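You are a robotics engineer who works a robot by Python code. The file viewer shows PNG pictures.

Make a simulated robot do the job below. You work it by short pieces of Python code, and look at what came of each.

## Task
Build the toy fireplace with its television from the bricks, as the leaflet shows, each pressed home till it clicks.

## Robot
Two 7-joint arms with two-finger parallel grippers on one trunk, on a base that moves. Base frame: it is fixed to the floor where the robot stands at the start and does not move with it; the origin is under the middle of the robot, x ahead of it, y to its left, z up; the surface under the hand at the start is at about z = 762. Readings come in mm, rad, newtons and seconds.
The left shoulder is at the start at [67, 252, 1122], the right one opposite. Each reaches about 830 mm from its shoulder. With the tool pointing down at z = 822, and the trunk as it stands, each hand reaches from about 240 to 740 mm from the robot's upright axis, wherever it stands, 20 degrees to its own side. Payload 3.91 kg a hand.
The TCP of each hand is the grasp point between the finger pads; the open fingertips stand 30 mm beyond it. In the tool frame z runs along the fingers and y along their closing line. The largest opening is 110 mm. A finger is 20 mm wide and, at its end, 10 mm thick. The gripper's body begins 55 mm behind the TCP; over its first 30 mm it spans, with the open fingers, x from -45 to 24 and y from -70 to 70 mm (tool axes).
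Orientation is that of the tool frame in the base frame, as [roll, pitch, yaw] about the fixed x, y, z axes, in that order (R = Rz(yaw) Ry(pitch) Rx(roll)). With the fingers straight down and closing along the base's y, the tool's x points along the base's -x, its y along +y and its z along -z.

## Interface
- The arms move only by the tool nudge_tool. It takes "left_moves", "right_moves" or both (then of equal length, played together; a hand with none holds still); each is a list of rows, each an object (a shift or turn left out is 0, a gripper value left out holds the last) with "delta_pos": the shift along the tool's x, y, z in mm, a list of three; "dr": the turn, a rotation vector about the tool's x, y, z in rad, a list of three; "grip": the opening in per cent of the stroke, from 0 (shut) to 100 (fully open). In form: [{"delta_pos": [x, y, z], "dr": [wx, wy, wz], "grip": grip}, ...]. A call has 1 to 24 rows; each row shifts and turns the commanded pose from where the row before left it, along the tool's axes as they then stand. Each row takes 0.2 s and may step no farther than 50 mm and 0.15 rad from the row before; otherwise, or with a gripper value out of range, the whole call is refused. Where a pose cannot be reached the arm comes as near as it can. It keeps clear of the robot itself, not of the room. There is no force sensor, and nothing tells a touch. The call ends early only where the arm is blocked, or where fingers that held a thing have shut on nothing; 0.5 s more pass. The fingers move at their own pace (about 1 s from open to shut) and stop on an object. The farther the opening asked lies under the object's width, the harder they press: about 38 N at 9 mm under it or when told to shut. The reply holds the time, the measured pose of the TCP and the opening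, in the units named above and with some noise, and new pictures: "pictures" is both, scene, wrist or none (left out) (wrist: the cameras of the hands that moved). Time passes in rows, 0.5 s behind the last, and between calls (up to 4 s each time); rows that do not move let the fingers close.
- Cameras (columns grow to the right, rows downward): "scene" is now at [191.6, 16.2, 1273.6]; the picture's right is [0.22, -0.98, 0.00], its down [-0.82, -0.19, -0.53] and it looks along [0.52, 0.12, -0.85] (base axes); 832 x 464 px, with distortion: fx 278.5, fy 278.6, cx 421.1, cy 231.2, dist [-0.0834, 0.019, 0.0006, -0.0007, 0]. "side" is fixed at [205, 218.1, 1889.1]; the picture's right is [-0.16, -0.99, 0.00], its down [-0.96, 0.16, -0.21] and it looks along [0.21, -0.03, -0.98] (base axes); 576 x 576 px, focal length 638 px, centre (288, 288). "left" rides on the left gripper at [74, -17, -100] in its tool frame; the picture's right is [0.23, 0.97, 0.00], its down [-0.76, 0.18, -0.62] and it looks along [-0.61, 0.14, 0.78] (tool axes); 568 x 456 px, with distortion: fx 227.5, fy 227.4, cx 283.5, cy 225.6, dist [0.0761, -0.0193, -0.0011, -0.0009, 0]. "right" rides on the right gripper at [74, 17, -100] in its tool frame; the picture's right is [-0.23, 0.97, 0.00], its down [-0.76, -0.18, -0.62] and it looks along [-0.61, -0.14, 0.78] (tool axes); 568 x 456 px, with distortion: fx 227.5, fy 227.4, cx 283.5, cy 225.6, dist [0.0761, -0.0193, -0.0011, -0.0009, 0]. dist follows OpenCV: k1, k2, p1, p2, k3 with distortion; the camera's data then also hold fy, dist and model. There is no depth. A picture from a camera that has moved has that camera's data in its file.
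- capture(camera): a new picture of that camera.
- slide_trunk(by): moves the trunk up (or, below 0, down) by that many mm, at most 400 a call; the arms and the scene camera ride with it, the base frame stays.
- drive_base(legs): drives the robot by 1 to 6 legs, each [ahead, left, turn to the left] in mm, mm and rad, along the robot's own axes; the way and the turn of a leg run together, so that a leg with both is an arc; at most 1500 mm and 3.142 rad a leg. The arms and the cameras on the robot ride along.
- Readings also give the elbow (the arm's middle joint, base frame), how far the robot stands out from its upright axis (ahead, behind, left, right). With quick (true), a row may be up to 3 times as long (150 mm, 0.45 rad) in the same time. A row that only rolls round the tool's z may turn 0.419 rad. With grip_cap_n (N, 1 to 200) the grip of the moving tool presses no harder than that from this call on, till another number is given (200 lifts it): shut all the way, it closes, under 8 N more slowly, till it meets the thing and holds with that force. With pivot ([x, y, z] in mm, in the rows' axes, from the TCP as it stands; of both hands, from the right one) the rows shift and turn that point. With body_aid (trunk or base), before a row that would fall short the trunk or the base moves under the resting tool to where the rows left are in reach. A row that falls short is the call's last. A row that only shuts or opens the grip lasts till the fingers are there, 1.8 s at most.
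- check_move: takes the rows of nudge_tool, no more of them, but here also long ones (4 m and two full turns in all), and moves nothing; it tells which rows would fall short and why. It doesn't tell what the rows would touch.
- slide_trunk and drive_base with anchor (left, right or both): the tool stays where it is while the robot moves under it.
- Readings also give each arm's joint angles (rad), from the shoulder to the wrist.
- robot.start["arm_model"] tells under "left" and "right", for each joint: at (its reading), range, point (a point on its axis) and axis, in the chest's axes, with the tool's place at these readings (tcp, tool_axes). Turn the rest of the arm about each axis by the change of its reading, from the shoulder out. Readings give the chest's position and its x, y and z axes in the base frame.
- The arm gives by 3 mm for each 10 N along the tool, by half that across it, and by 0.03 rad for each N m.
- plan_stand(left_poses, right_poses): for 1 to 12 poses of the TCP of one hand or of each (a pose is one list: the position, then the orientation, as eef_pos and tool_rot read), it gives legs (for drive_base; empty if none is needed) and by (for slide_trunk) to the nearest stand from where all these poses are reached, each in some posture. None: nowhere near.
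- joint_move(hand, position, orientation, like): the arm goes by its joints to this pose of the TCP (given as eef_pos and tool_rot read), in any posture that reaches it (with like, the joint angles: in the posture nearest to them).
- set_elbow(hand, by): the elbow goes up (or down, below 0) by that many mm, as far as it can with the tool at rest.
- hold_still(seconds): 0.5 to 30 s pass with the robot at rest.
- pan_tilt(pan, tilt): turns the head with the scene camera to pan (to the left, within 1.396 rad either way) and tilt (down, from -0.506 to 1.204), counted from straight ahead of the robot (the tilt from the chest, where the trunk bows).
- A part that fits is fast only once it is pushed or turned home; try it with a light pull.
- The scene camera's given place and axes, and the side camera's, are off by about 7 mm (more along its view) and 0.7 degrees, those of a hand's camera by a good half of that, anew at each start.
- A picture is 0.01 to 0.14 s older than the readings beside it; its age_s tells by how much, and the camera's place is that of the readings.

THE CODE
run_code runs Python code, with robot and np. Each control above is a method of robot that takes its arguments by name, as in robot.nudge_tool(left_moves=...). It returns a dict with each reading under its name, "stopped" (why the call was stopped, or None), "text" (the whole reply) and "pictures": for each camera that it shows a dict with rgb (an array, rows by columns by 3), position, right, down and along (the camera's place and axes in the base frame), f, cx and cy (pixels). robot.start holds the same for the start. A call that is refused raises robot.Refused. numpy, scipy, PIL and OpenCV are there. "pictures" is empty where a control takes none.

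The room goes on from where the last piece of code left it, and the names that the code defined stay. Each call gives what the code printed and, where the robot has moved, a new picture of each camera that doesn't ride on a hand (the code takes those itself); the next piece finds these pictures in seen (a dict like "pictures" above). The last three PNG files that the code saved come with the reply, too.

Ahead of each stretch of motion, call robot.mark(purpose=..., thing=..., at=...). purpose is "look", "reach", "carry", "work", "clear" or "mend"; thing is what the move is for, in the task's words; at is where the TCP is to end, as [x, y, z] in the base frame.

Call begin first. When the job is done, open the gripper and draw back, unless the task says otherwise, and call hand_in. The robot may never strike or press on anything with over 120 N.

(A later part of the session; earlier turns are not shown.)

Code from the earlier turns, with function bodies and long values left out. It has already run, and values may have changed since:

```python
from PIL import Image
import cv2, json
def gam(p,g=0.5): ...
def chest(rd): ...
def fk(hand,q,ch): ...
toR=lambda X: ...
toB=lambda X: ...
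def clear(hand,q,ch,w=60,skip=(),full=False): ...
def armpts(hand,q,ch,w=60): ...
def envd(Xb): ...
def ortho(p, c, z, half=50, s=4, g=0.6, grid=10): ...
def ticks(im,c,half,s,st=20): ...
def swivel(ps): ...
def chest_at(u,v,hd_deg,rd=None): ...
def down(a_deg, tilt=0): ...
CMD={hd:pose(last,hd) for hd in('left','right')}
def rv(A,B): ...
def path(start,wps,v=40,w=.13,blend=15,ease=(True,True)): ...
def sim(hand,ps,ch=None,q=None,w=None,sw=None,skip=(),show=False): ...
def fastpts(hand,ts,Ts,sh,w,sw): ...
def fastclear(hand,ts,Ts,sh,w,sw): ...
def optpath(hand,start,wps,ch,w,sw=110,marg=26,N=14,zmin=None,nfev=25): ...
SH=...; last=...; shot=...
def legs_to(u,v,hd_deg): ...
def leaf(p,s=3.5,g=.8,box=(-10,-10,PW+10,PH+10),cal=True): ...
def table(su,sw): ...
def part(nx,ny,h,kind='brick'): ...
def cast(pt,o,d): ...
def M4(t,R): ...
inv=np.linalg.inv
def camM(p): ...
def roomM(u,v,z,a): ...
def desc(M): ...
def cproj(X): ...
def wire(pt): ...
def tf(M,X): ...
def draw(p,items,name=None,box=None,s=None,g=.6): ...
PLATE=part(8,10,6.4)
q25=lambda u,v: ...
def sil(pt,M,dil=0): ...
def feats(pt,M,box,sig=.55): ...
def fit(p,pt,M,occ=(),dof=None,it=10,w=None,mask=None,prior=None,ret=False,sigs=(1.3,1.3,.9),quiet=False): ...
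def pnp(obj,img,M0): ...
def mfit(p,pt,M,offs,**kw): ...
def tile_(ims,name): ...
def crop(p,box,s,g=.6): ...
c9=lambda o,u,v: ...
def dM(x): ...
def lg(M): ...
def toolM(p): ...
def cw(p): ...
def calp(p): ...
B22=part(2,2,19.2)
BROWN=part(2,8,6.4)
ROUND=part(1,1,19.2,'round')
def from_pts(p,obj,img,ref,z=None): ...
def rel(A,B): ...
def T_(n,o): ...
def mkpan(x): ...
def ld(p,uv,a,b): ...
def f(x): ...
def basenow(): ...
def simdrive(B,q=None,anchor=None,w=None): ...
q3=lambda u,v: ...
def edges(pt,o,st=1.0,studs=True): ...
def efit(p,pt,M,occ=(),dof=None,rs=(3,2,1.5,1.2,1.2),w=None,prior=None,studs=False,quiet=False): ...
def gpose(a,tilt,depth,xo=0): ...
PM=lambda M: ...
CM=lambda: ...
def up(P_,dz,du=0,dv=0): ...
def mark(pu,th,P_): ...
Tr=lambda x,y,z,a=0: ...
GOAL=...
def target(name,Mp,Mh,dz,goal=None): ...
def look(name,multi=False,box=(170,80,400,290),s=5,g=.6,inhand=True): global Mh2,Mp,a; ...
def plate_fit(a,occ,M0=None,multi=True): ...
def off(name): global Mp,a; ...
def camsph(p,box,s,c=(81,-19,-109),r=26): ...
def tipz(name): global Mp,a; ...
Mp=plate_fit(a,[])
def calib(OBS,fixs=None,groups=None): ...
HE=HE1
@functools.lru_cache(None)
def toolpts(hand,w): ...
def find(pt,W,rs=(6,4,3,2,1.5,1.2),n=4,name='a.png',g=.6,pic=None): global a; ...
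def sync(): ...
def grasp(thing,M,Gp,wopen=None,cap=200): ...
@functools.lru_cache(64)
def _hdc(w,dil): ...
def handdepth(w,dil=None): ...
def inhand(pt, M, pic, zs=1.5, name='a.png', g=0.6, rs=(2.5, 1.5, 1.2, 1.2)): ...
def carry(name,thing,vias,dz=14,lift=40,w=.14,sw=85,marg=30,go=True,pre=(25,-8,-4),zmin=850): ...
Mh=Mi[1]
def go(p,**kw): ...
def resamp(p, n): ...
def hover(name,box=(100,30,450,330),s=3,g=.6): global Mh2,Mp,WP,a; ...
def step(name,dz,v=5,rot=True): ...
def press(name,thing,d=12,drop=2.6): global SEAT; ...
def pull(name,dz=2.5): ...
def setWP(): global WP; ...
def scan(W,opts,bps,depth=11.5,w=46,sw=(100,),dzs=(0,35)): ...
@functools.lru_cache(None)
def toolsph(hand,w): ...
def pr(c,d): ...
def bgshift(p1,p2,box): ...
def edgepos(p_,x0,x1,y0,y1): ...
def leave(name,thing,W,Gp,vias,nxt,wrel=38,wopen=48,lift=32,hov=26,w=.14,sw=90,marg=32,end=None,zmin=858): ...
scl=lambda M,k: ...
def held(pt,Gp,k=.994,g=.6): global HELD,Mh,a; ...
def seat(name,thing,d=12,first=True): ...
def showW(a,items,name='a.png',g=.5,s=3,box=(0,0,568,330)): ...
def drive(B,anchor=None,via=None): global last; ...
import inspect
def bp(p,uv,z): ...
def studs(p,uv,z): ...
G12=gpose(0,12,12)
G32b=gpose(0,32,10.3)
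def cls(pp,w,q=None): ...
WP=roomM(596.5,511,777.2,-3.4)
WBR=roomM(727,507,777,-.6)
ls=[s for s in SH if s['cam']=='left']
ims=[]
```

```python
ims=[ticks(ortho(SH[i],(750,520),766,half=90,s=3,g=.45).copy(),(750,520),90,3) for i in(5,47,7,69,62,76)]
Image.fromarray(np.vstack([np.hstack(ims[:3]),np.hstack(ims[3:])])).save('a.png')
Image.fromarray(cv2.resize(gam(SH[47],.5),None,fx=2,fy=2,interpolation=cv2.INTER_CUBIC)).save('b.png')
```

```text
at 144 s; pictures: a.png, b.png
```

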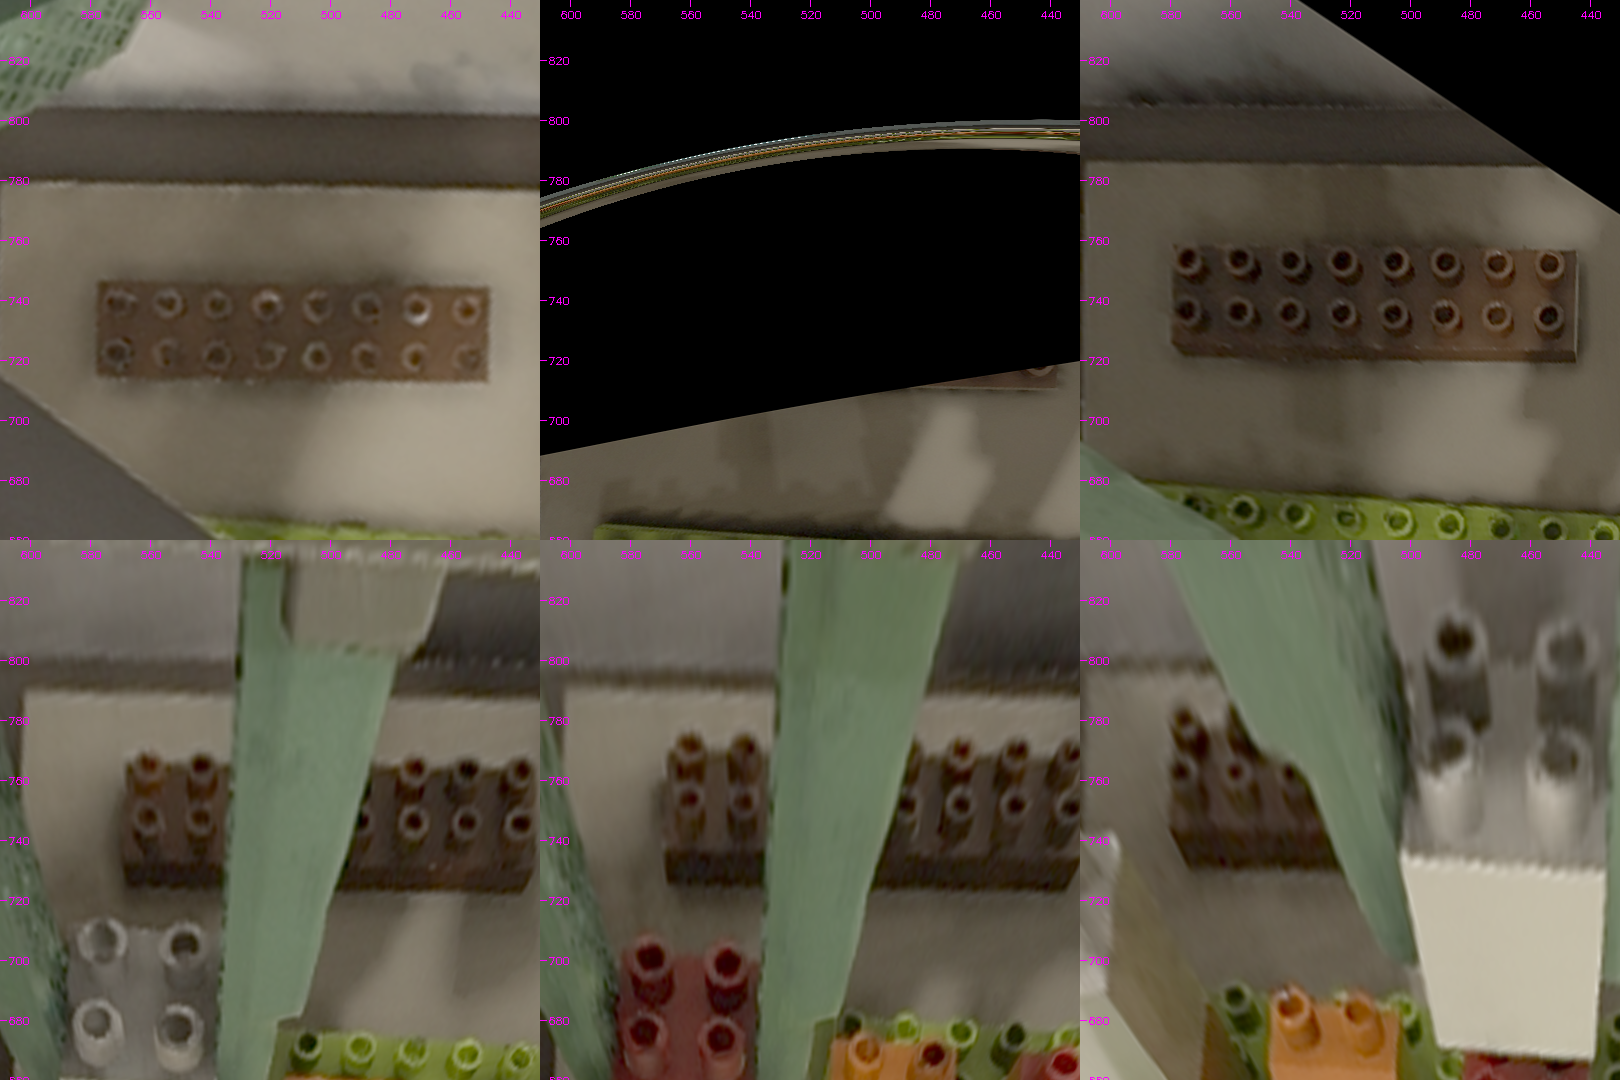

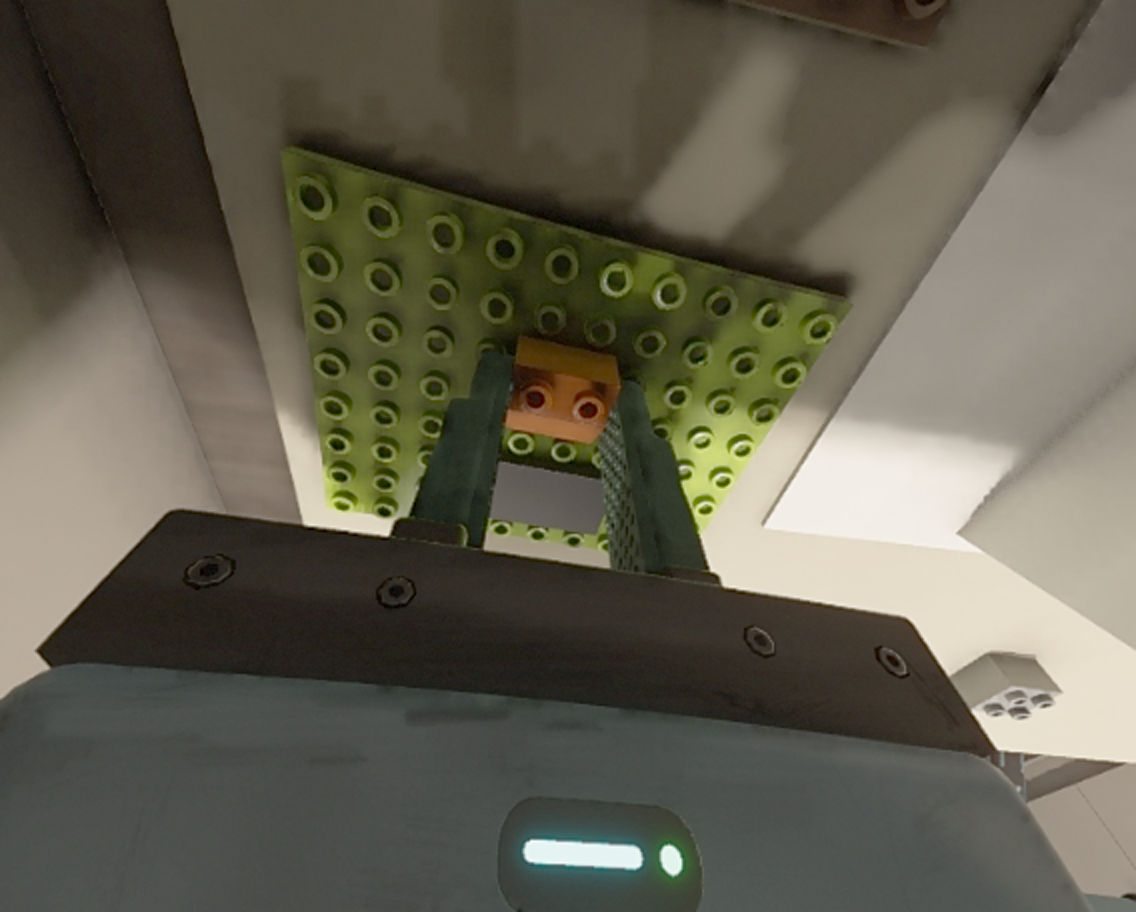

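```python
U1=801
WBR=roomM(729.5,508.6,777,-.6)
bps=[tuple(basenow().round()),(105,-80,-15),(105,-50,-15),(105,-30,-10),(115,5,-7),(120,-30,-15),(120,-60,-20),(110,-20,-20)]
print(bps)
for sw in(60,80,100):
    print('sw',sw);scan(WBR,[(-90,0),(-90,5),(-90,10),(-90,-5),(90,0),(90,-8)],bps,depth=5.5,w=42,sw=(sw,),dzs=(0,30,70))
print('place');scan(WP@GOAL['brown'][1],[(-90,0),(-90,5),(-90,10),(90,0),(90,-8)],bps,depth=5.5,w=42,sw=(80,))
print(last['left_joint angles'],robot.start['arm_model']['left']['range'])
print({k:v for k,v in last.items() if 'stand' in k})
```

```text
[(np.float64(58.0), np.float64(-114.0), np.float64(-15.0)), (105, -80, -15), (105, -50, -15), (105, -30, -10), (115, 5, -7), (120, -30, -15), (120, -60, -20), (110, -20, -20)]
sw 60
 -90   0  -38/683   -9/626   11/610   12/610   12/593   12/587   12/595   12/580
 -90   5  -34/695  -14/638   12/620   12/620   12/602   12/597   12/607   12/591
 -90  10  -22/707  -16/650    8/632    8/631    8/612    8/609    8/620    8/603
 -90  -5  -44/672  -12/616    1/599    7/601   12/585   12/577    2/584   12/570
  90   0  -38/683   -9/626   11/610   12/610   12/593   12/587   12/595   12/580
  90  -8  -27/702  -22/645   12/627   12/626   12/608   12/604   12/615   12/598
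sw 80
 -90   0  -38/683   -8/626   11/610   12/610   12/593   12/587   12/595   12/580
 -90   5  -34/695  -13/638   12/620   12/620   12/602   12/597   12/607   12/591
 -90  10  -22/707  -16/650    8/632    8/631    8/612    8/609    8/620    8/603
 -90  -5  -44/672  -12/616    2/599    8/601   12/585   12/577    2/584   12/570
  90   0  -38/683   -8/626   11/610   12/610   12/593   12/587   12/595   12/580
  90  -8  -27/702  -22/645   12/627   12/626   12/608   12/604   12/615   12/598
sw 100
 -90   0  -38/683   -7/626    9/610   12/610   12/593   12/587    9/595   12/580
 -90   5  -34/695  -13/638   12/620   12/620   12/602   12/597   12/607   12/591
 -90  10  -22/707  -16/650    8/632    8/631    8/612    8/609    8/620    8/603
 -90  -5  -45/672  -14/616    0/599    6/601   12/585   12/577    0/584   12/570
  90   0  -38/683   -7/626    9/610   12/610   12/593   12/587    9/595   12/580
  90  -8  -27/702  -22/645   12/627   12/626   12/608   12/604   12/615   12/598
place
 -90   0   28/588   28/531   28/511   28/507   20/486   28/487   28/502   28/481
 -90   5   16/602   16/545   16/524   16/519   16/497   16/500   16/516   16/495
 -90  10    6/616    6/560    6/538    6/533    6/510    6/514    6/531    6/509
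  90   0    2/588    2/531    2/511    2/507    2/486    2/487    2/502    2/481
  90  -8   22/610   22/554   22/533   22/527   20/505   22/508   22/525   22/503
[1.454, 1.822, -1.543, 1.6, 1.796, -0.456, -0.113] [[-1.15192, 2.96706], [-0.40143, 2.56563], [-2.56563, 2.56563], [0.03491, 2.51327], [-2.86234, 2.86234], [-2.00713, 2.00713], [-3.00197, 3.00197]]
{'stands out': [395.0, 296.0, 752.0, 648.0]}
at 144 s; pictures: none, as the robot has not moved
```

```python
GB=gpose(-90,0,5.2)
B2=(116,-32,-14)
endp=(toB([640,508,878]),down(-88,0))
do,q=leave('whiteR','second white brick',WBR,GB,[],'brown plate',wrel=38,wopen=44,lift=34,sw=70,marg=28,zmin=866,end=endp)
pp=inspect.getclosurevars(do).nonlocals['p'];cls(pp,44)
q2=simdrive(B2,q,anchor=endp,w=44);ch2=chest_at(*B2)
print(q2,np.degrees(swivel(fk('left',q2,ch2)[2])),sorted(clear('left',q2,ch2,44,full=True))[:5])
hv=up(PM(WBR@GB),26);p2=path(endp,[up(hv,25,-15,0),hv],v=30,blend=10)
q3=sim('left',p2+[PM(WBR@GB)],ch=ch2,q=q2,w=44,show=True);print(sorted(clear('left',q3,ch2,44,full=True))[:5])
q4=sim('left',path(hv,[up(PM(WP@GOAL['brown'][1]@GB),30),PM(WP@GOAL['brown'][1]@GB)]),ch=ch2,q=q3,w=32);print(sorted(clear('left',q4,ch2,44,full=True))[:5])
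X,lab=armpts('left',q4,ch2,44);print([ (l,round((envd(X[lab==l,:3])['left']-X[lab==l,3]).min())) for l in np.unique(lab)])
```

```text
n 14 worst (30.6, 'panel', 'fore', 13) bad [] q [ 1.68  1.41 -1.29  0.9   1.58 -1.46 -1.79] sw 87
[[596. 598. 602. 607. 610. 614. 617. 621. 624. 628. 632. 636. 639. 640.]
 [462. 462. 463. 465. 467. 470. 474. 478. 483. 489. 495. 501. 506. 508.]
 [849. 866. 867. 868. 869. 870. 870. 871. 872. 873. 875. 876. 877. 878.]]
[(57, 'panel', 'motor'), (49, 'panel', 'motor'), (45, 'panel', 'motor'), (42, 'panel', 'motor'), (40, 'panel', 'motor'), (38, 'panel', 'motor'), (38, 'panel', 'motor'), (38, 'panel', 'motor'), (39, 'panel', 'motor'), (42, 'panel', 'motor'), (45, 'panel', 'motor'), (38, 'left', 'cam'), (33, 'panel', 'fore'), (31, 'panel', 'fore')]
drive (30.615948406857214, 'panel', 'fore', np.float64(0.0)) (86.42358556032622, 'right', 'wrist', np.float64(1.0)) bad 0
[ 1.62  1.62 -1.32  1.51  1.6  -1.38 -1.41] 80.90855329665554 [(31.657341075097065, 'left', 'cam'), (53.92322444286236, 'panel', 'motor'), (68.91209459618763, 'cab', 'fore'), (107.15373716776463, 'hdl', 'fore'), (107.28863100784861, 'wall', 'body')]
0 True [ 1.62  1.59 -1.32  1.46  1.6  -1.39 -1.43] 82 (31.62335485533481, 'left', 'cam')
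1 True [ 1.63  1.52 -1.32  1.38  1.58 -1.4  -1.46] 83 (31.07781731697321, 'left', 'cam')
2 True [ 1.64  1.43 -1.31  1.25  1.57 -1.41 -1.51] 84 (30.608841753408797, 'left', 'cam')
3 True [ 1.65  1.35 -1.31  1.13  1.55 -1.4  -1.57] 86 (30.26603312289444, 'left', 'cam')
4 True [ 1.64  1.3  -1.31  1.05  1.55 -1.38 -1.6 ] 85 (22.336468563433527, 'wall', 'body')
5 True [ 1.63  1.28 -1.32  1.02  1.55 -1.37 -1.61] 85 (18.365764587958324, 'wall', 'body')
6 True [ 1.59  1.25 -1.33  0.98  1.57 -1.32 -1.63] 83 (18.257119245368926, 'wall', 'body')
n 7 worst (18.3, 'wall', 'body', 6) bad [] q [ 1.59  1.25 -1.33  0.98  1.57 -1.32 -1.63] sw 83
[(18.257119245368926, 'wall', 'body'), (24.00528582369185, 'panel', 'fore'), (30.227886061126014, 'left', 'cam'), (92.53999229227071, 'cab', 'elbow'), (94.79538687332365, 'table', 'body')]
n 6 worst (28.1, 'left', 'cam', 5) bad [] q [ 1.55  1.68 -1.38  1.58  1.62 -1.25 -1.49] sw 74
[(28.05638139590519, 'left', 'cam'), (44.96319261254716, 'panel', 'wrist'), (84.34798724699917, 'cab', 'fore'), (120.01056261820531, 'hdl', 'fore'), (123.8741521959754, 'strut', 'wrist')]
[(np.str_('body'), 102), (np.str_('cam'), 28), (np.str_('elbow'), 70), (np.str_('finger'), 117), (np.str_('fore'), 61), (np.str_('motor'), 151), (np.str_('neck'), 91), (np.str_('tip'), 117), (np.str_('upper'), 110), (np.str_('wrist'), 69)]
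at 144 s; pictures: none, as the robot has not moved
```

```python
B2=(116,-28,-14)
endp=(toB([636,496,876]),down(-48,10))
do,q=leave('whiteR','second white brick',WBR,GB,[],'brown plate',wrel=38,wopen=44,lift=34,sw=70,marg=30,zmin=866,end=endp)
pp=inspect.getclosurevars(do).nonlocals['p'];cls(pp,44)
q2=simdrive(B2,q,anchor=endp,w=44);ch2=chest_at(*B2)
print(q2,np.degrees(swivel(fk('left',q2,ch2)[2])),sorted(clear('left',q2,ch2,44,full=True))[:5])
hv=up(PM(WBR@GB),26);o=optpath('left',endp,[up(hv,22,-12,0)],ch2,44,sw=82,marg=28,N=6,zmin=845);p2=path(endp,o+[hv],v=30,blend=10)
q3=sim('left',p2+[PM(WBR@GB)],ch=ch2,q=q2,w=44,show=True);print(np.array([toR(t) for t,_ in p2]).round().T)
print(legs_to(*B2))
```

```text
n 9 worst (38.8, 'panel', 'motor', 4) bad [] q [ 1.62  1.5  -1.29  0.99  1.79 -1.34 -1.12] sw 82
[[596. 599. 606. 613. 619. 625. 631. 634. 636.]
 [462. 463. 467. 471. 476. 482. 489. 494. 496.]
 [848. 866. 869. 870. 871. 872. 874. 875. 876.]]
[(57, 'panel', 'motor'), (48, 'panel', 'motor'), (43, 'panel', 'motor'), (40, 'panel', 'motor'), (39, 'panel', 'motor'), (39, 'panel', 'motor'), (42, 'panel', 'motor'), (44, 'panel', 'motor'), (45, 'panel', 'motor')]
drive (45.3168751204598, 'panel', 'motor', np.float64(0.07)) (86.42358556032622, 'right', 'wrist', np.float64(1.0)) bad 0
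[ 1.57  1.7  -1.33  1.58  1.75 -1.2  -0.76] 77.27646701625306 [(45.42575370191297, 'panel', 'motor'), (51.95851256328967, 'left', 'fore'), (69.20054810678889, 'cab', 'fore'), (108.2877805090134, 'hdl', 'fore'), (116.27398847210259, 'wall', 'body')]
0 True [ 1.58  1.68 -1.33  1.55  1.75 -1.21 -0.81] 78 (44.70963115983753, 'panel', 'motor')
1 True [ 1.58  1.64 -1.32  1.5   1.73 -1.25 -0.9 ] 79 (44.00466796743635, 'panel', 'motor')
2 True [ 1.59  1.58 -1.31  1.44  1.7  -1.29 -1.02] 80 (44.020989805977194, 'panel', 'motor')
3 True [ 1.59  1.52 -1.3   1.37  1.66 -1.33 -1.15] 82 (40.84901851458301, 'left', 'cam')
4 True [ 1.61  1.46 -1.29  1.29  1.62 -1.36 -1.28] 83 (36.1862182730506, 'left', 'cam')
5 True [ 1.62  1.41 -1.29  1.22  1.59 -1.39 -1.41] 85 (32.660372217730696, 'left', 'cam')
6 True [ 1.63  1.35 -1.29  1.14  1.55 -1.41 -1.54] 86 (30.526145920761564, 'left', 'cam')
7 True [ 1.62  1.3  -1.3   1.07  1.54 -1.39 -1.58] 86 (22.347619669596156, 'wall', 'body')
8 True [ 1.62  1.28 -1.3   1.04  1.54 -1.38 -1.6 ] 86 (18.374163479605613, 'wall', 'body')
9 True [ 1.57  1.25 -1.31  0.99  1.56 -1.32 -1.62] 83 (18.257032787334538, 'wall', 'body')
n 10 worst (18.3, 'wall', 'body', 9) bad [] q [ 1.57  1.25 -1.31  0.99  1.56 -1.32 -1.62] sw 83
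[[641. 651. 663. 676. 689. 703. 717. 725. 729.]
 [497. 498. 499. 501. 504. 506. 508. 509. 509.]
 [874. 871. 867. 862. 858. 854. 848. 835. 828.]]
[[34.14369082438854, 97.73461095530024, 0.02446217408916812]]
at 144 s; pictures: none, as the robot has not moved
```

```python
do()
drive(B2,anchor='left')
hv=up(PM(WBR@GB),28,-5);o=optpath('left',CMD['left'],[up(hv,20,-12,0)],chest(last),44,sw=82,marg=28,N=6,zmin=845);p2=path(CMD['left'],o+[hv],v=30,blend=10)
q3=sim('left',p2+[PM(WBR@GB)],w=44,show=True);print(sorted(clear('left',q3,chest(last),44,full=True))[:4])
a=shot('left',3);showW(a,[(PLATE,WP),(BROWN,WBR)],box=(0,0,568,400),s=2)
```

```text
t 146.8 stop None room [638.53 496.78 874.9 ] err [ 2.53  0.78 -1.1 ] [ 0.03  0.2  -0.02] w 43.8 
 q [1.585, 1.492, -1.251, 0.981, 1.784, -1.346, -1.122] sw 83 (45.09468018016188, 'panel', 'motor') base [44.7, -119.8, -0.384] chest [91.8, -139.6, 1132.9]
t 149.5 stop None room [638.62 495.99 874.4 ] err [ 0.09 -0.79 -0.5 ] [ 0.18  0.32 -0.13] w 43.8 
 q [1.501, 1.693, -1.269, 1.564, 1.761, -1.197, -0.759] sw 77 (45.260789062832146, 'panel', 'motor') base [113.2, -43.9, -0.358] chest [160.7, -60.1, 1132.2]
[117.5  -30.6  -13.91]
0 True [ 1.5   1.68 -1.27  1.55  1.75 -1.2  -0.81] 77 (44.53785464341987, 'panel', 'motor')
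1 True [ 1.51  1.64 -1.25  1.5   1.73 -1.24 -0.9 ] 78 (43.939985387383494, 'panel', 'motor')
2 True [ 1.51  1.58 -1.24  1.44  1.7  -1.28 -1.02] 80 (44.005331369966314, 'panel', 'motor')
3 True [ 1.52  1.53 -1.23  1.38  1.66 -1.32 -1.14] 82 (40.99868425904083, 'left', 'cam')
4 True [ 1.54  1.48 -1.22  1.31  1.62 -1.36 -1.27] 84 (36.33977806721771, 'left', 'cam')
5 True [ 1.55  1.42 -1.22  1.25  1.58 -1.39 -1.4 ] 85 (32.79616208861137, 'left', 'cam')
6 True [ 1.57  1.37 -1.22  1.17  1.54 -1.41 -1.53] 87 (30.588525430190998, 'left', 'cam')
7 True [ 1.57  1.32 -1.22  1.11  1.53 -1.4  -1.57] 87 (27.596246875524912, 'wall', 'body')
8 True [ 1.56  1.3  -1.22  1.08  1.52 -1.39 -1.58] 87 (23.357312108994392, 'wall', 'body')
9 True [ 1.53  1.25 -1.24  1.    1.53 -1.34 -1.61] 85 (18.252385901989328, 'wall', 'body')
n 10 worst (18.3, 'wall', 'body', 9) bad [] q [ 1.53  1.25 -1.24  1.    1.53 -1.34 -1.61] sw 85
[(18.252385901989328, 'wall', 'body'), (25.75212854033039, 'panel', 'fore'), (30.231402055476224, 'left', 'cam'), (94.79972300748057, 'table', 'body')]
at 150 s; pictures: scene, side, a.png
```

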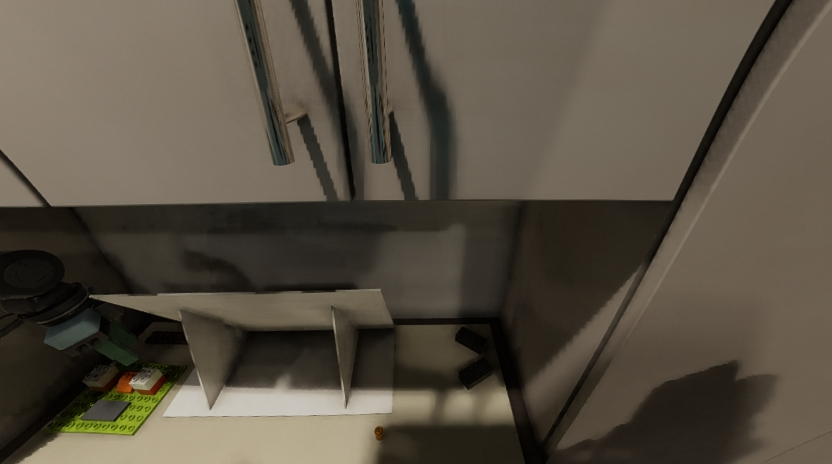

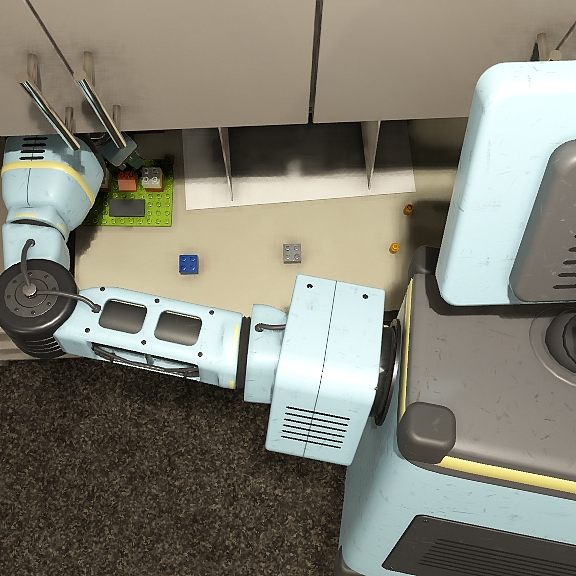

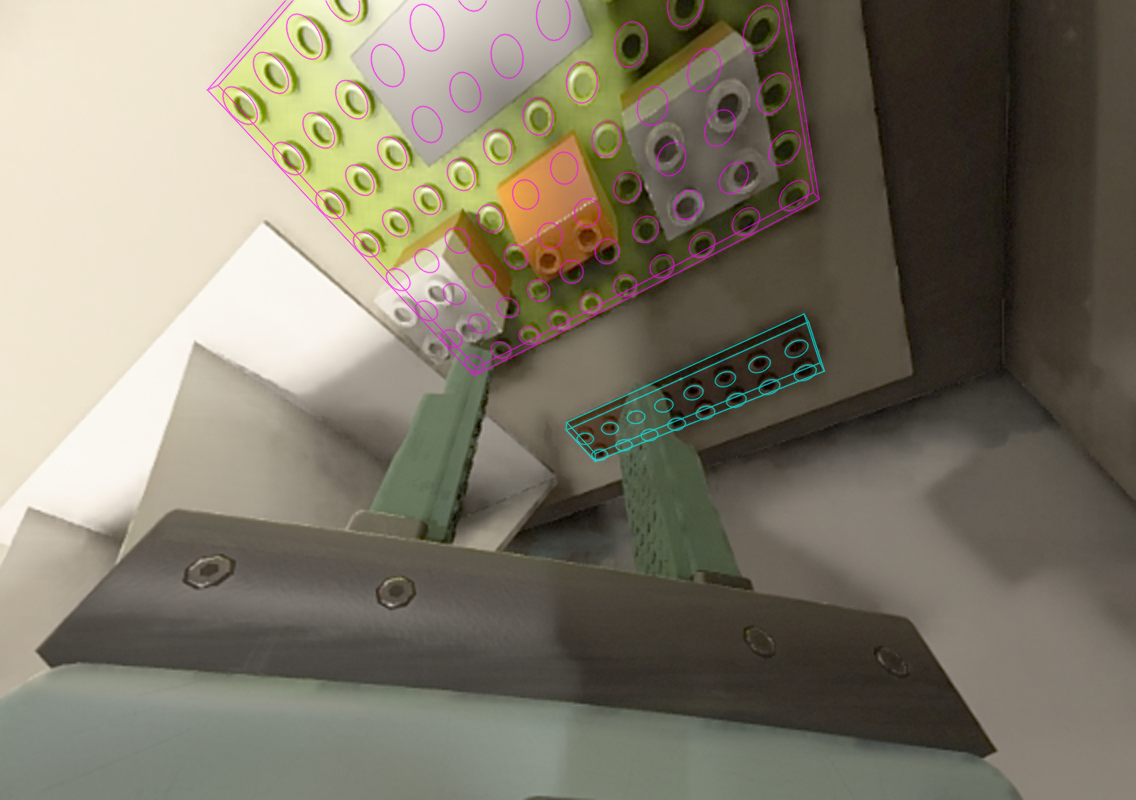

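```python
go(p2);sync();Ms=find(BROWN,WBR,rs=(4,3,2,1.5,1.2),g=.5)
Image.fromarray(ticks(ortho(a,(750,520),762,half=90,s=4,g=.45).copy(),(750,520),90,4)).save('b.png')
```

```text
t 151.7 stop None room [723.91 508.88 830.4 ] err [-0.59  0.28  0.6 ] [ 0.55 -0.   -0.28] w 43.8 
 q [1.538, 1.295, -1.187, 1.066, 1.508, -1.408, -1.585] sw 88 (23.82184367574257, 'wall', 'body') base [113.2, -43.8, -0.358] chest [160.2, -59.9, 1132.3]
   efit n 463 med 0.20 sd [0.04 0.06 0.   0.   0.   0.07] per edge [-0.19  0.24  0.12 -0.08 -0.51 -0.15 -0.39 -0.    0.3 ]
fixed z [731.23 507.1  777.     0.     0.    -0.69]
edge    [731.3  506.98 776.03   0.     0.    -0.67]
   fit it 3 cost 2.601 sd [0.03 0.05 0.1  0.   0.   0.05] last 0.01
photo   [730.99 507.11 776.7    0.     0.    -0.56]
at 152 s; pictures: scene, side, a.png, b.png
```

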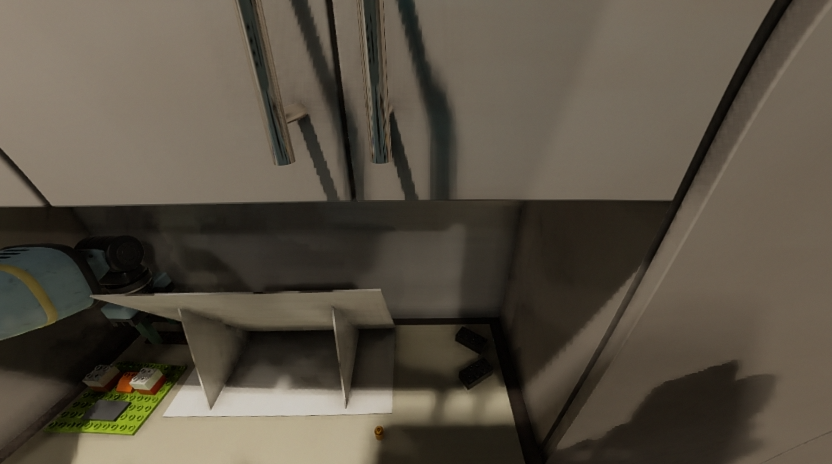

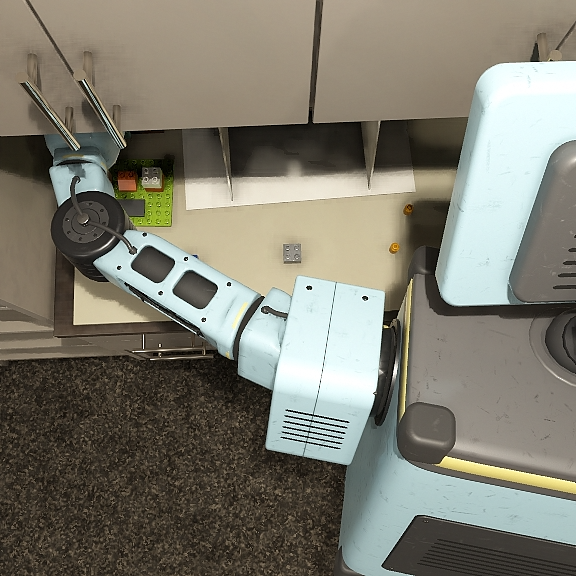

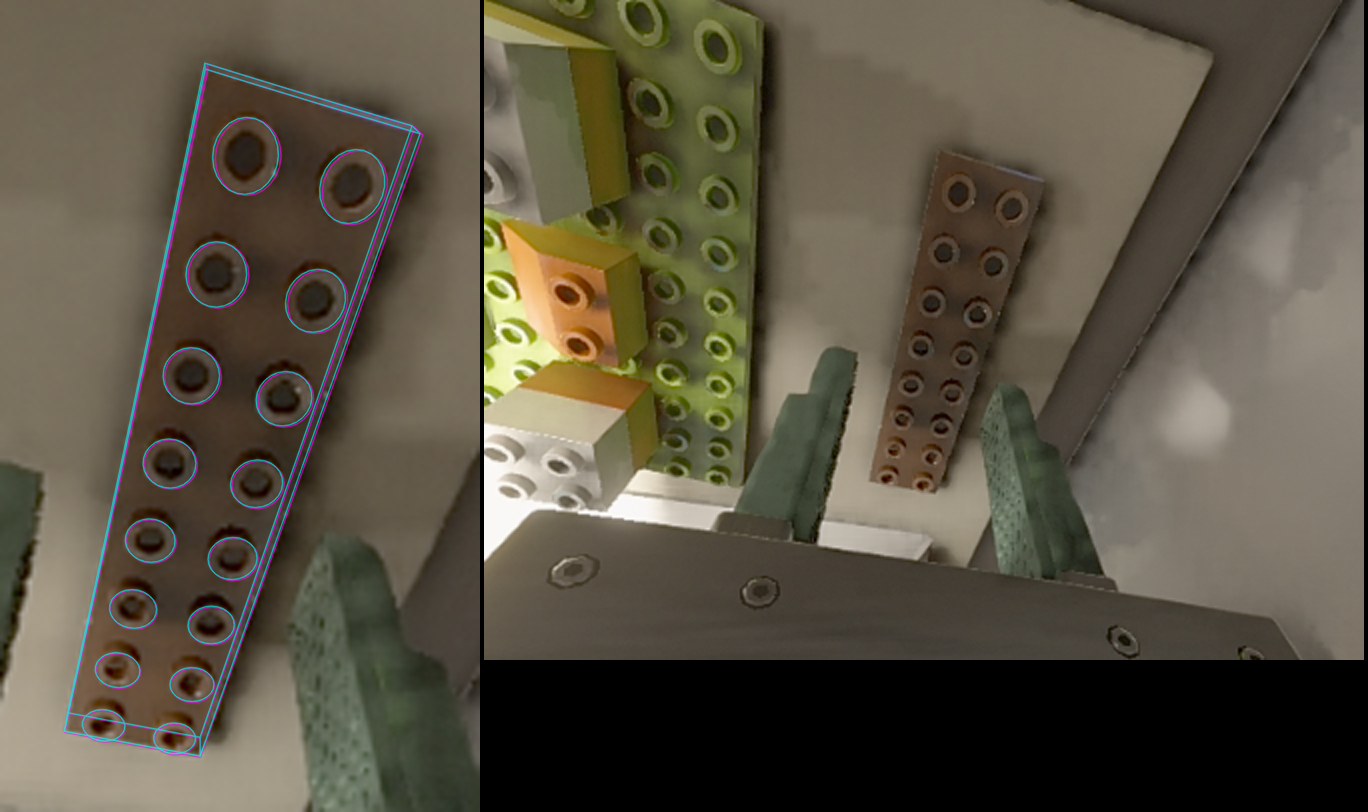

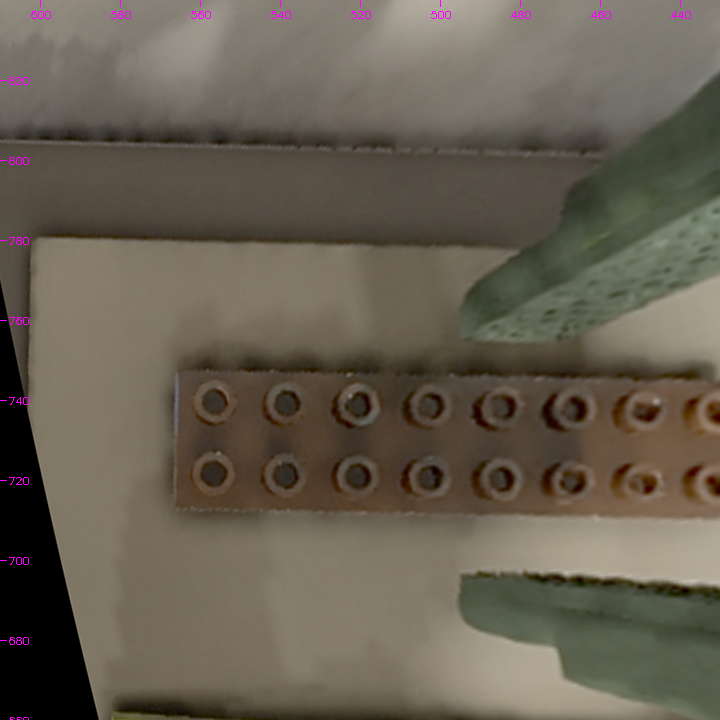

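```python
GB=gpose(-90,0,5.7)
grasp('brown plate',Ms[2],GB); held(BROWN,GB,k=.997,g=.5);sync()
Mf=fit(a,BROWN,Mh,dof=[0,1,2,5],sigs=(),it=15);print('photo vs Mh',rel(Mh,Mf))
Mf6=fit(a,BROWN,Mf,sigs=(),it=15,prior=[9,9,9,.02,.02,.05]);print('6dof',rel(Mh,Mf6))
p=carry('brown','brown plate',[],lift=66,sw=82,marg=22,pre=(10,18,0),zmin=866);cls(p,31);
```

```text
grasp at [729.17 507.45 801.25] [  5.26  -1.43 -29.15] [-0.42  0.02  0.45]
n 5 worst (18.8, 'wall', 'body', 4) bad [] q [ 1.5   1.25 -1.2   1.01  1.52 -1.33 -1.61] sw 86
t 153.5 stop None room [728.33 508.08 800.9 ] err [-0.84  0.63 -0.35] [ 0.33  0.09 -0.22] w 30.6 
 q [1.491, 1.253, -1.189, 1.009, 1.511, -1.342, -1.613] sw 86 (19.848770181284863, 'wall', 'body') base [113.2, -43.8, -0.358] chest [160.2, -59.9, 1132.3]
   efit n 277 med 0.11 sd [0.08 0.06 0.35 0.   0.   0.09] per edge [ 1.   -0.1   0.1  -0.1  -0.31 -0.06  0.09  0.09]
in hand [ 0.12 -0.73 -0.85  0.    0.   -0.17]
   efit n 1062 med 0.20 sd [0.04 0.04 0.09 0.   0.   0.05] per edge [ 0.19  0.    0.1  -0.1   0.51  0.    0.46  0.51 -0.15 -0.39 -0.09 -0.29]
in hand [-0.21 -0.58  0.21  0.    0.   -0.15]
vs plan [-0.26 -0.35  0.58  0.    0.   -0.15] tip corners [-6.28 -6.28]
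   fit it 5 cost 2.915 sd [0.03 0.03 0.07 0.   0.   0.04] last 0.00
photo vs Mh [ 0.04 -0.23 -0.34 -0.    0.    0.04]
   fit it 3 cost 2.901 sd [0.03 0.05 0.1  0.1  0.25 0.04] last 0.01
6dof [ 0.09 -0.29 -0.45 -0.2  -0.43  0.03]
n 6 worst (19.6, 'wall', 'body', 0) bad [] q [ 1.43  1.7  -1.24  1.6   1.64 -1.27 -1.48] sw 74
n 1 worst (27.8, 'left', 'cam', 0) bad [] q [ 1.41  1.69 -1.26  1.59  1.64 -1.23 -1.48] sw 73
[[728. 728. 698. 653. 625. 613.]
 [508. 508. 509. 510. 510. 510.]
 [819. 852. 867. 869. 865. 860.]]
[(20, 'wall', 'body'), (20, 'wall', 'body'), (30, 'left', 'cam'), (29, 'left', 'cam'), (28, 'left', 'cam'), (28, 'left', 'cam')]
at 154 s; pictures: scene, side, a.png
```

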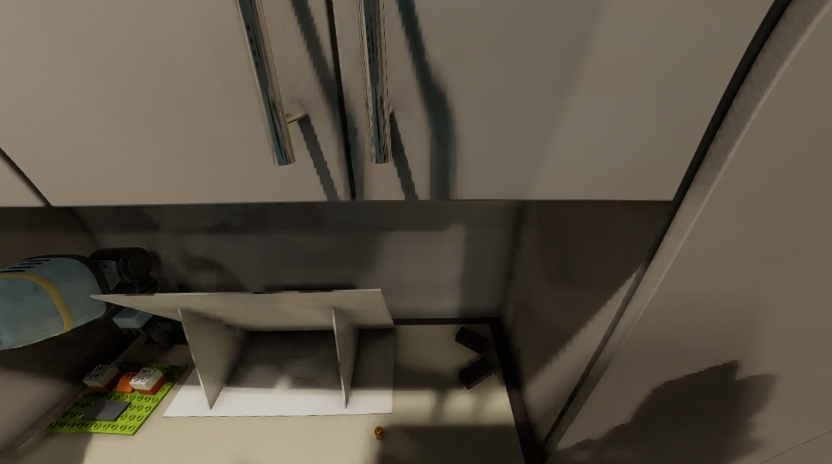

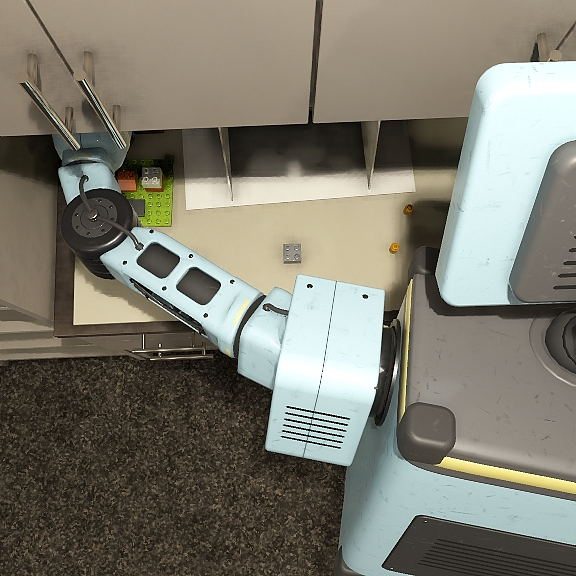

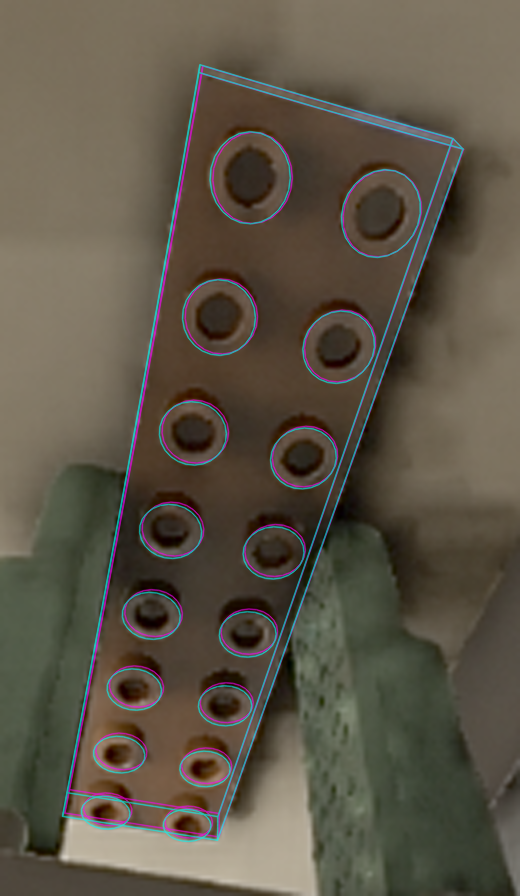

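```python
Mh=Mf;HELD=HE@Mh
go(p);sync();e=hover('brown',box=(40,0,480,330),s=3)
Mf=fit(a,BROWN,Mh,dof=[0,1,2,5],sigs=(),it=15);print('photo vs Mh',rel(Mh,Mf))
Mf6=fit(a,BROWN,Mf,sigs=(),it=15,prior=[9,9,9,.02,.02,.05]);print('6dof',rel(Mh,Mf6))
```

```text
t 155.2 stop None room [612.21 511.15 861.4 ] err [-0.54  0.77  1.68] [ 0.26  0.17 -0.18] w 30.6 
 q [1.503, 1.696, -1.302, 1.602, 1.63, -1.29, -1.477] sw 75 (27.11833621576443, 'left', 'cam') base [113.2, -43.8, -0.358] chest [160.2, -59.8, 1132.2]
   efit n 278 med 0.20 sd [0.08 0.07 0.37 0.   0.   0.09] per edge [ 0.61 -0.11  0.2   0.24 -0.59 -0.1   0.15  0.15]
in hand [ 0.08 -0.14 -0.68 -0.    0.   -0.17]
   efit n 1062 med 0.20 sd [0.04 0.05 0.1  0.   0.   0.05] per edge [ 0.1  -0.   -0.1   0.25 -0.1  -0.1   0.4   0.3  -0.15 -0.5  -0.2  -0.2 ]
in hand [-0.07 -0.04 -0.16 -0.    0.   -0.11]
   fit it 2 cost 3.289 sd [0.03 0.02 0.09 0.07 0.11 0.02] last 0.01
plate [598.65 509.19 777.45   0.12  -0.08  -3.39]
offset [-1.02  1.31 15.15 -0.06  0.22  0.43] [-1.09  1.27 15.   -0.06  0.22  0.32]
   fit it 3 cost 2.607 sd [0.03 0.04 0.07 0.   0.   0.04] last 0.01
photo vs Mh [-0.01 -0.1  -0.21 -0.    0.   -0.14]
   fit it 14 cost 2.669 sd [0.03 0.04 0.09 0.09 0.29 0.04] last 0.06
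6dof [ 0.12 -0.85 -1.41 -0.67 -0.15 -0.15]
at 155 s; pictures: scene, side, a.png
```

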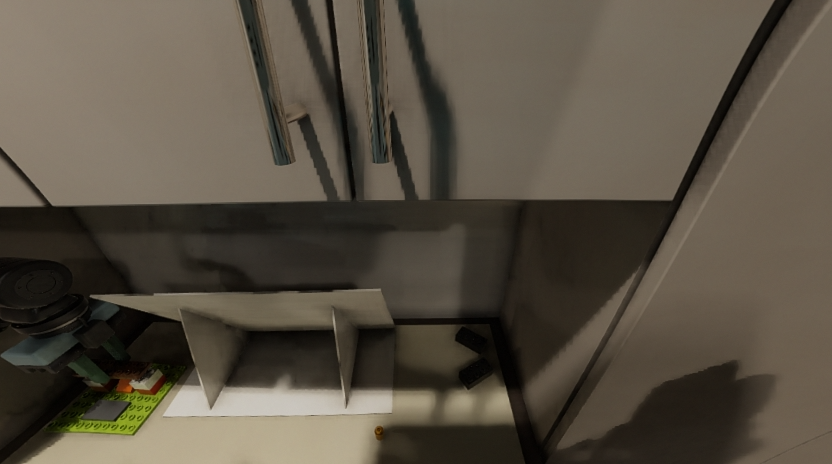

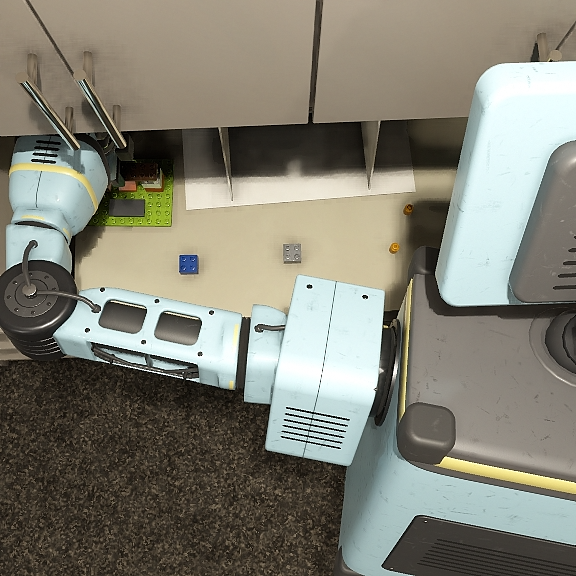

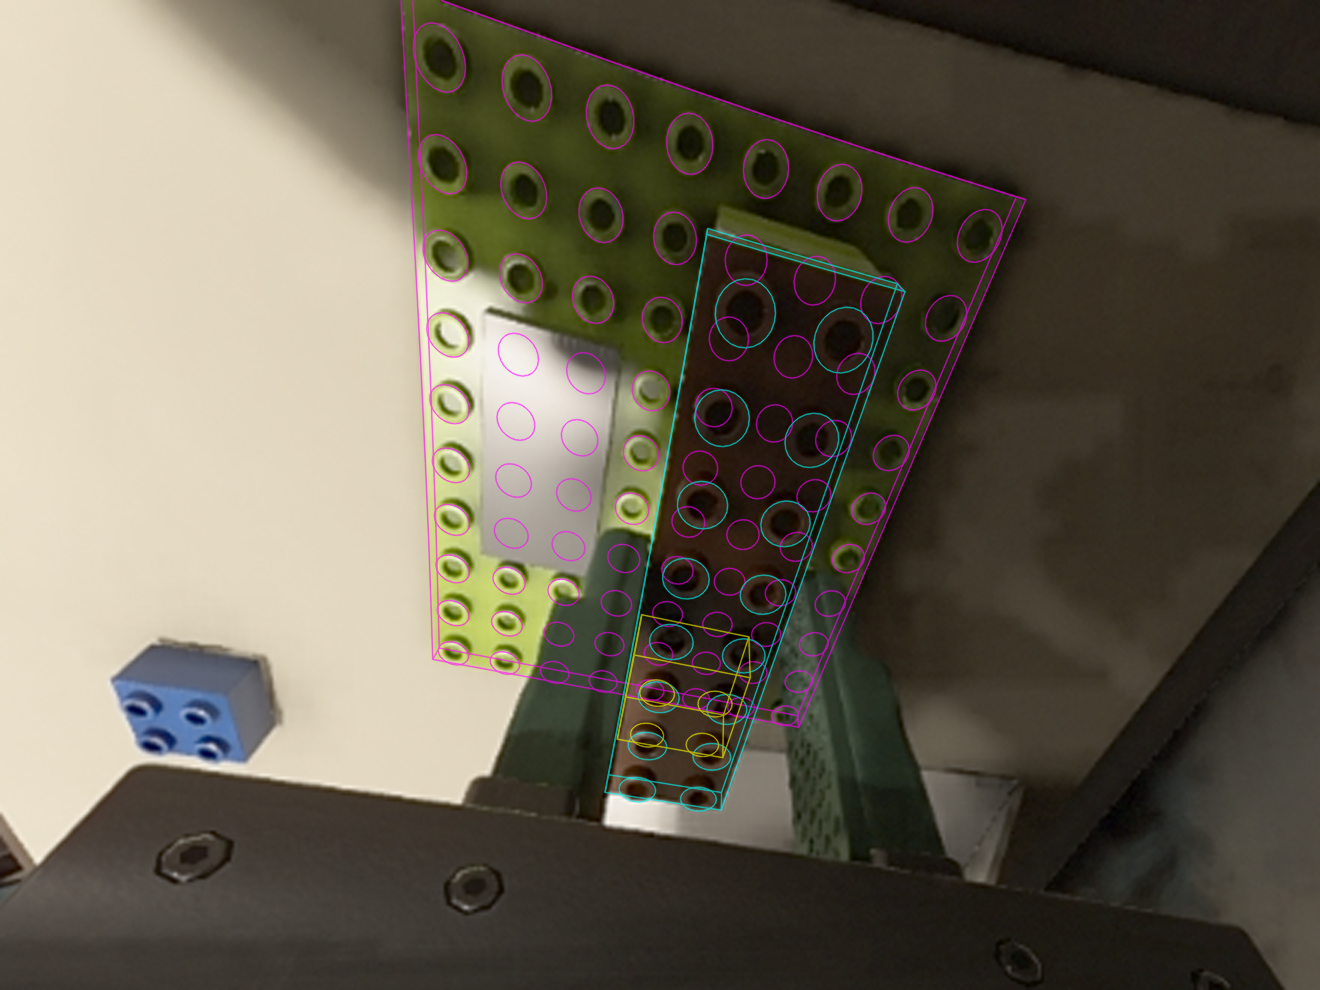

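```python
Mh=Mf;HELD=HE@Mh;WP=roomM(598.2,509.5,777.2,-3.4)
e=step('brown',7,v=8)
e=step('brown',2.3,v=4,rot=abs(e[5])>.25)
Mf=fit(a,BROWN,Mh,dof=[0,1,2,5],sigs=(),it=15);print('photo vs Mh',rel(Mh,Mf))
draw(a,[(PLATE,Mp),(BROWN,Mh),(B22,Mp@GOAL['whiteL'][1])],'a.png',box=(150,0,420,300),s=4,g=.5);
```

```text
fit it 2 cost 3.319 sd [0.02 0.02 0.08 0.06 0.1  0.02] last 0.00
plate [598.79 508.75 778.21   0.01  -0.08  -3.37]
offset [ 1.33 -1.59  6.77 -0.05  0.31 -0.28] tcp [614.29 507.97 853.3 ]
   fit it 1 cost 3.238 sd [0.02 0.02 0.07 0.06 0.09 0.02] last 0.01
plate [599.09 509.29 777.79  -0.06  -0.03  -3.38]
offset [ 0.26  0.59  3.51 -0.15 -0.27  0.23] tcp [615.02 509.46 849.5 ]
   fit it 1 cost 2.724 sd [0.03 0.05 0.08 0.   0.   0.04] last 0.01
photo vs Mh [-0.   -0.02 -0.01 -0.    0.   -0.04]
at 157 s; pictures: scene, side, a.png
```

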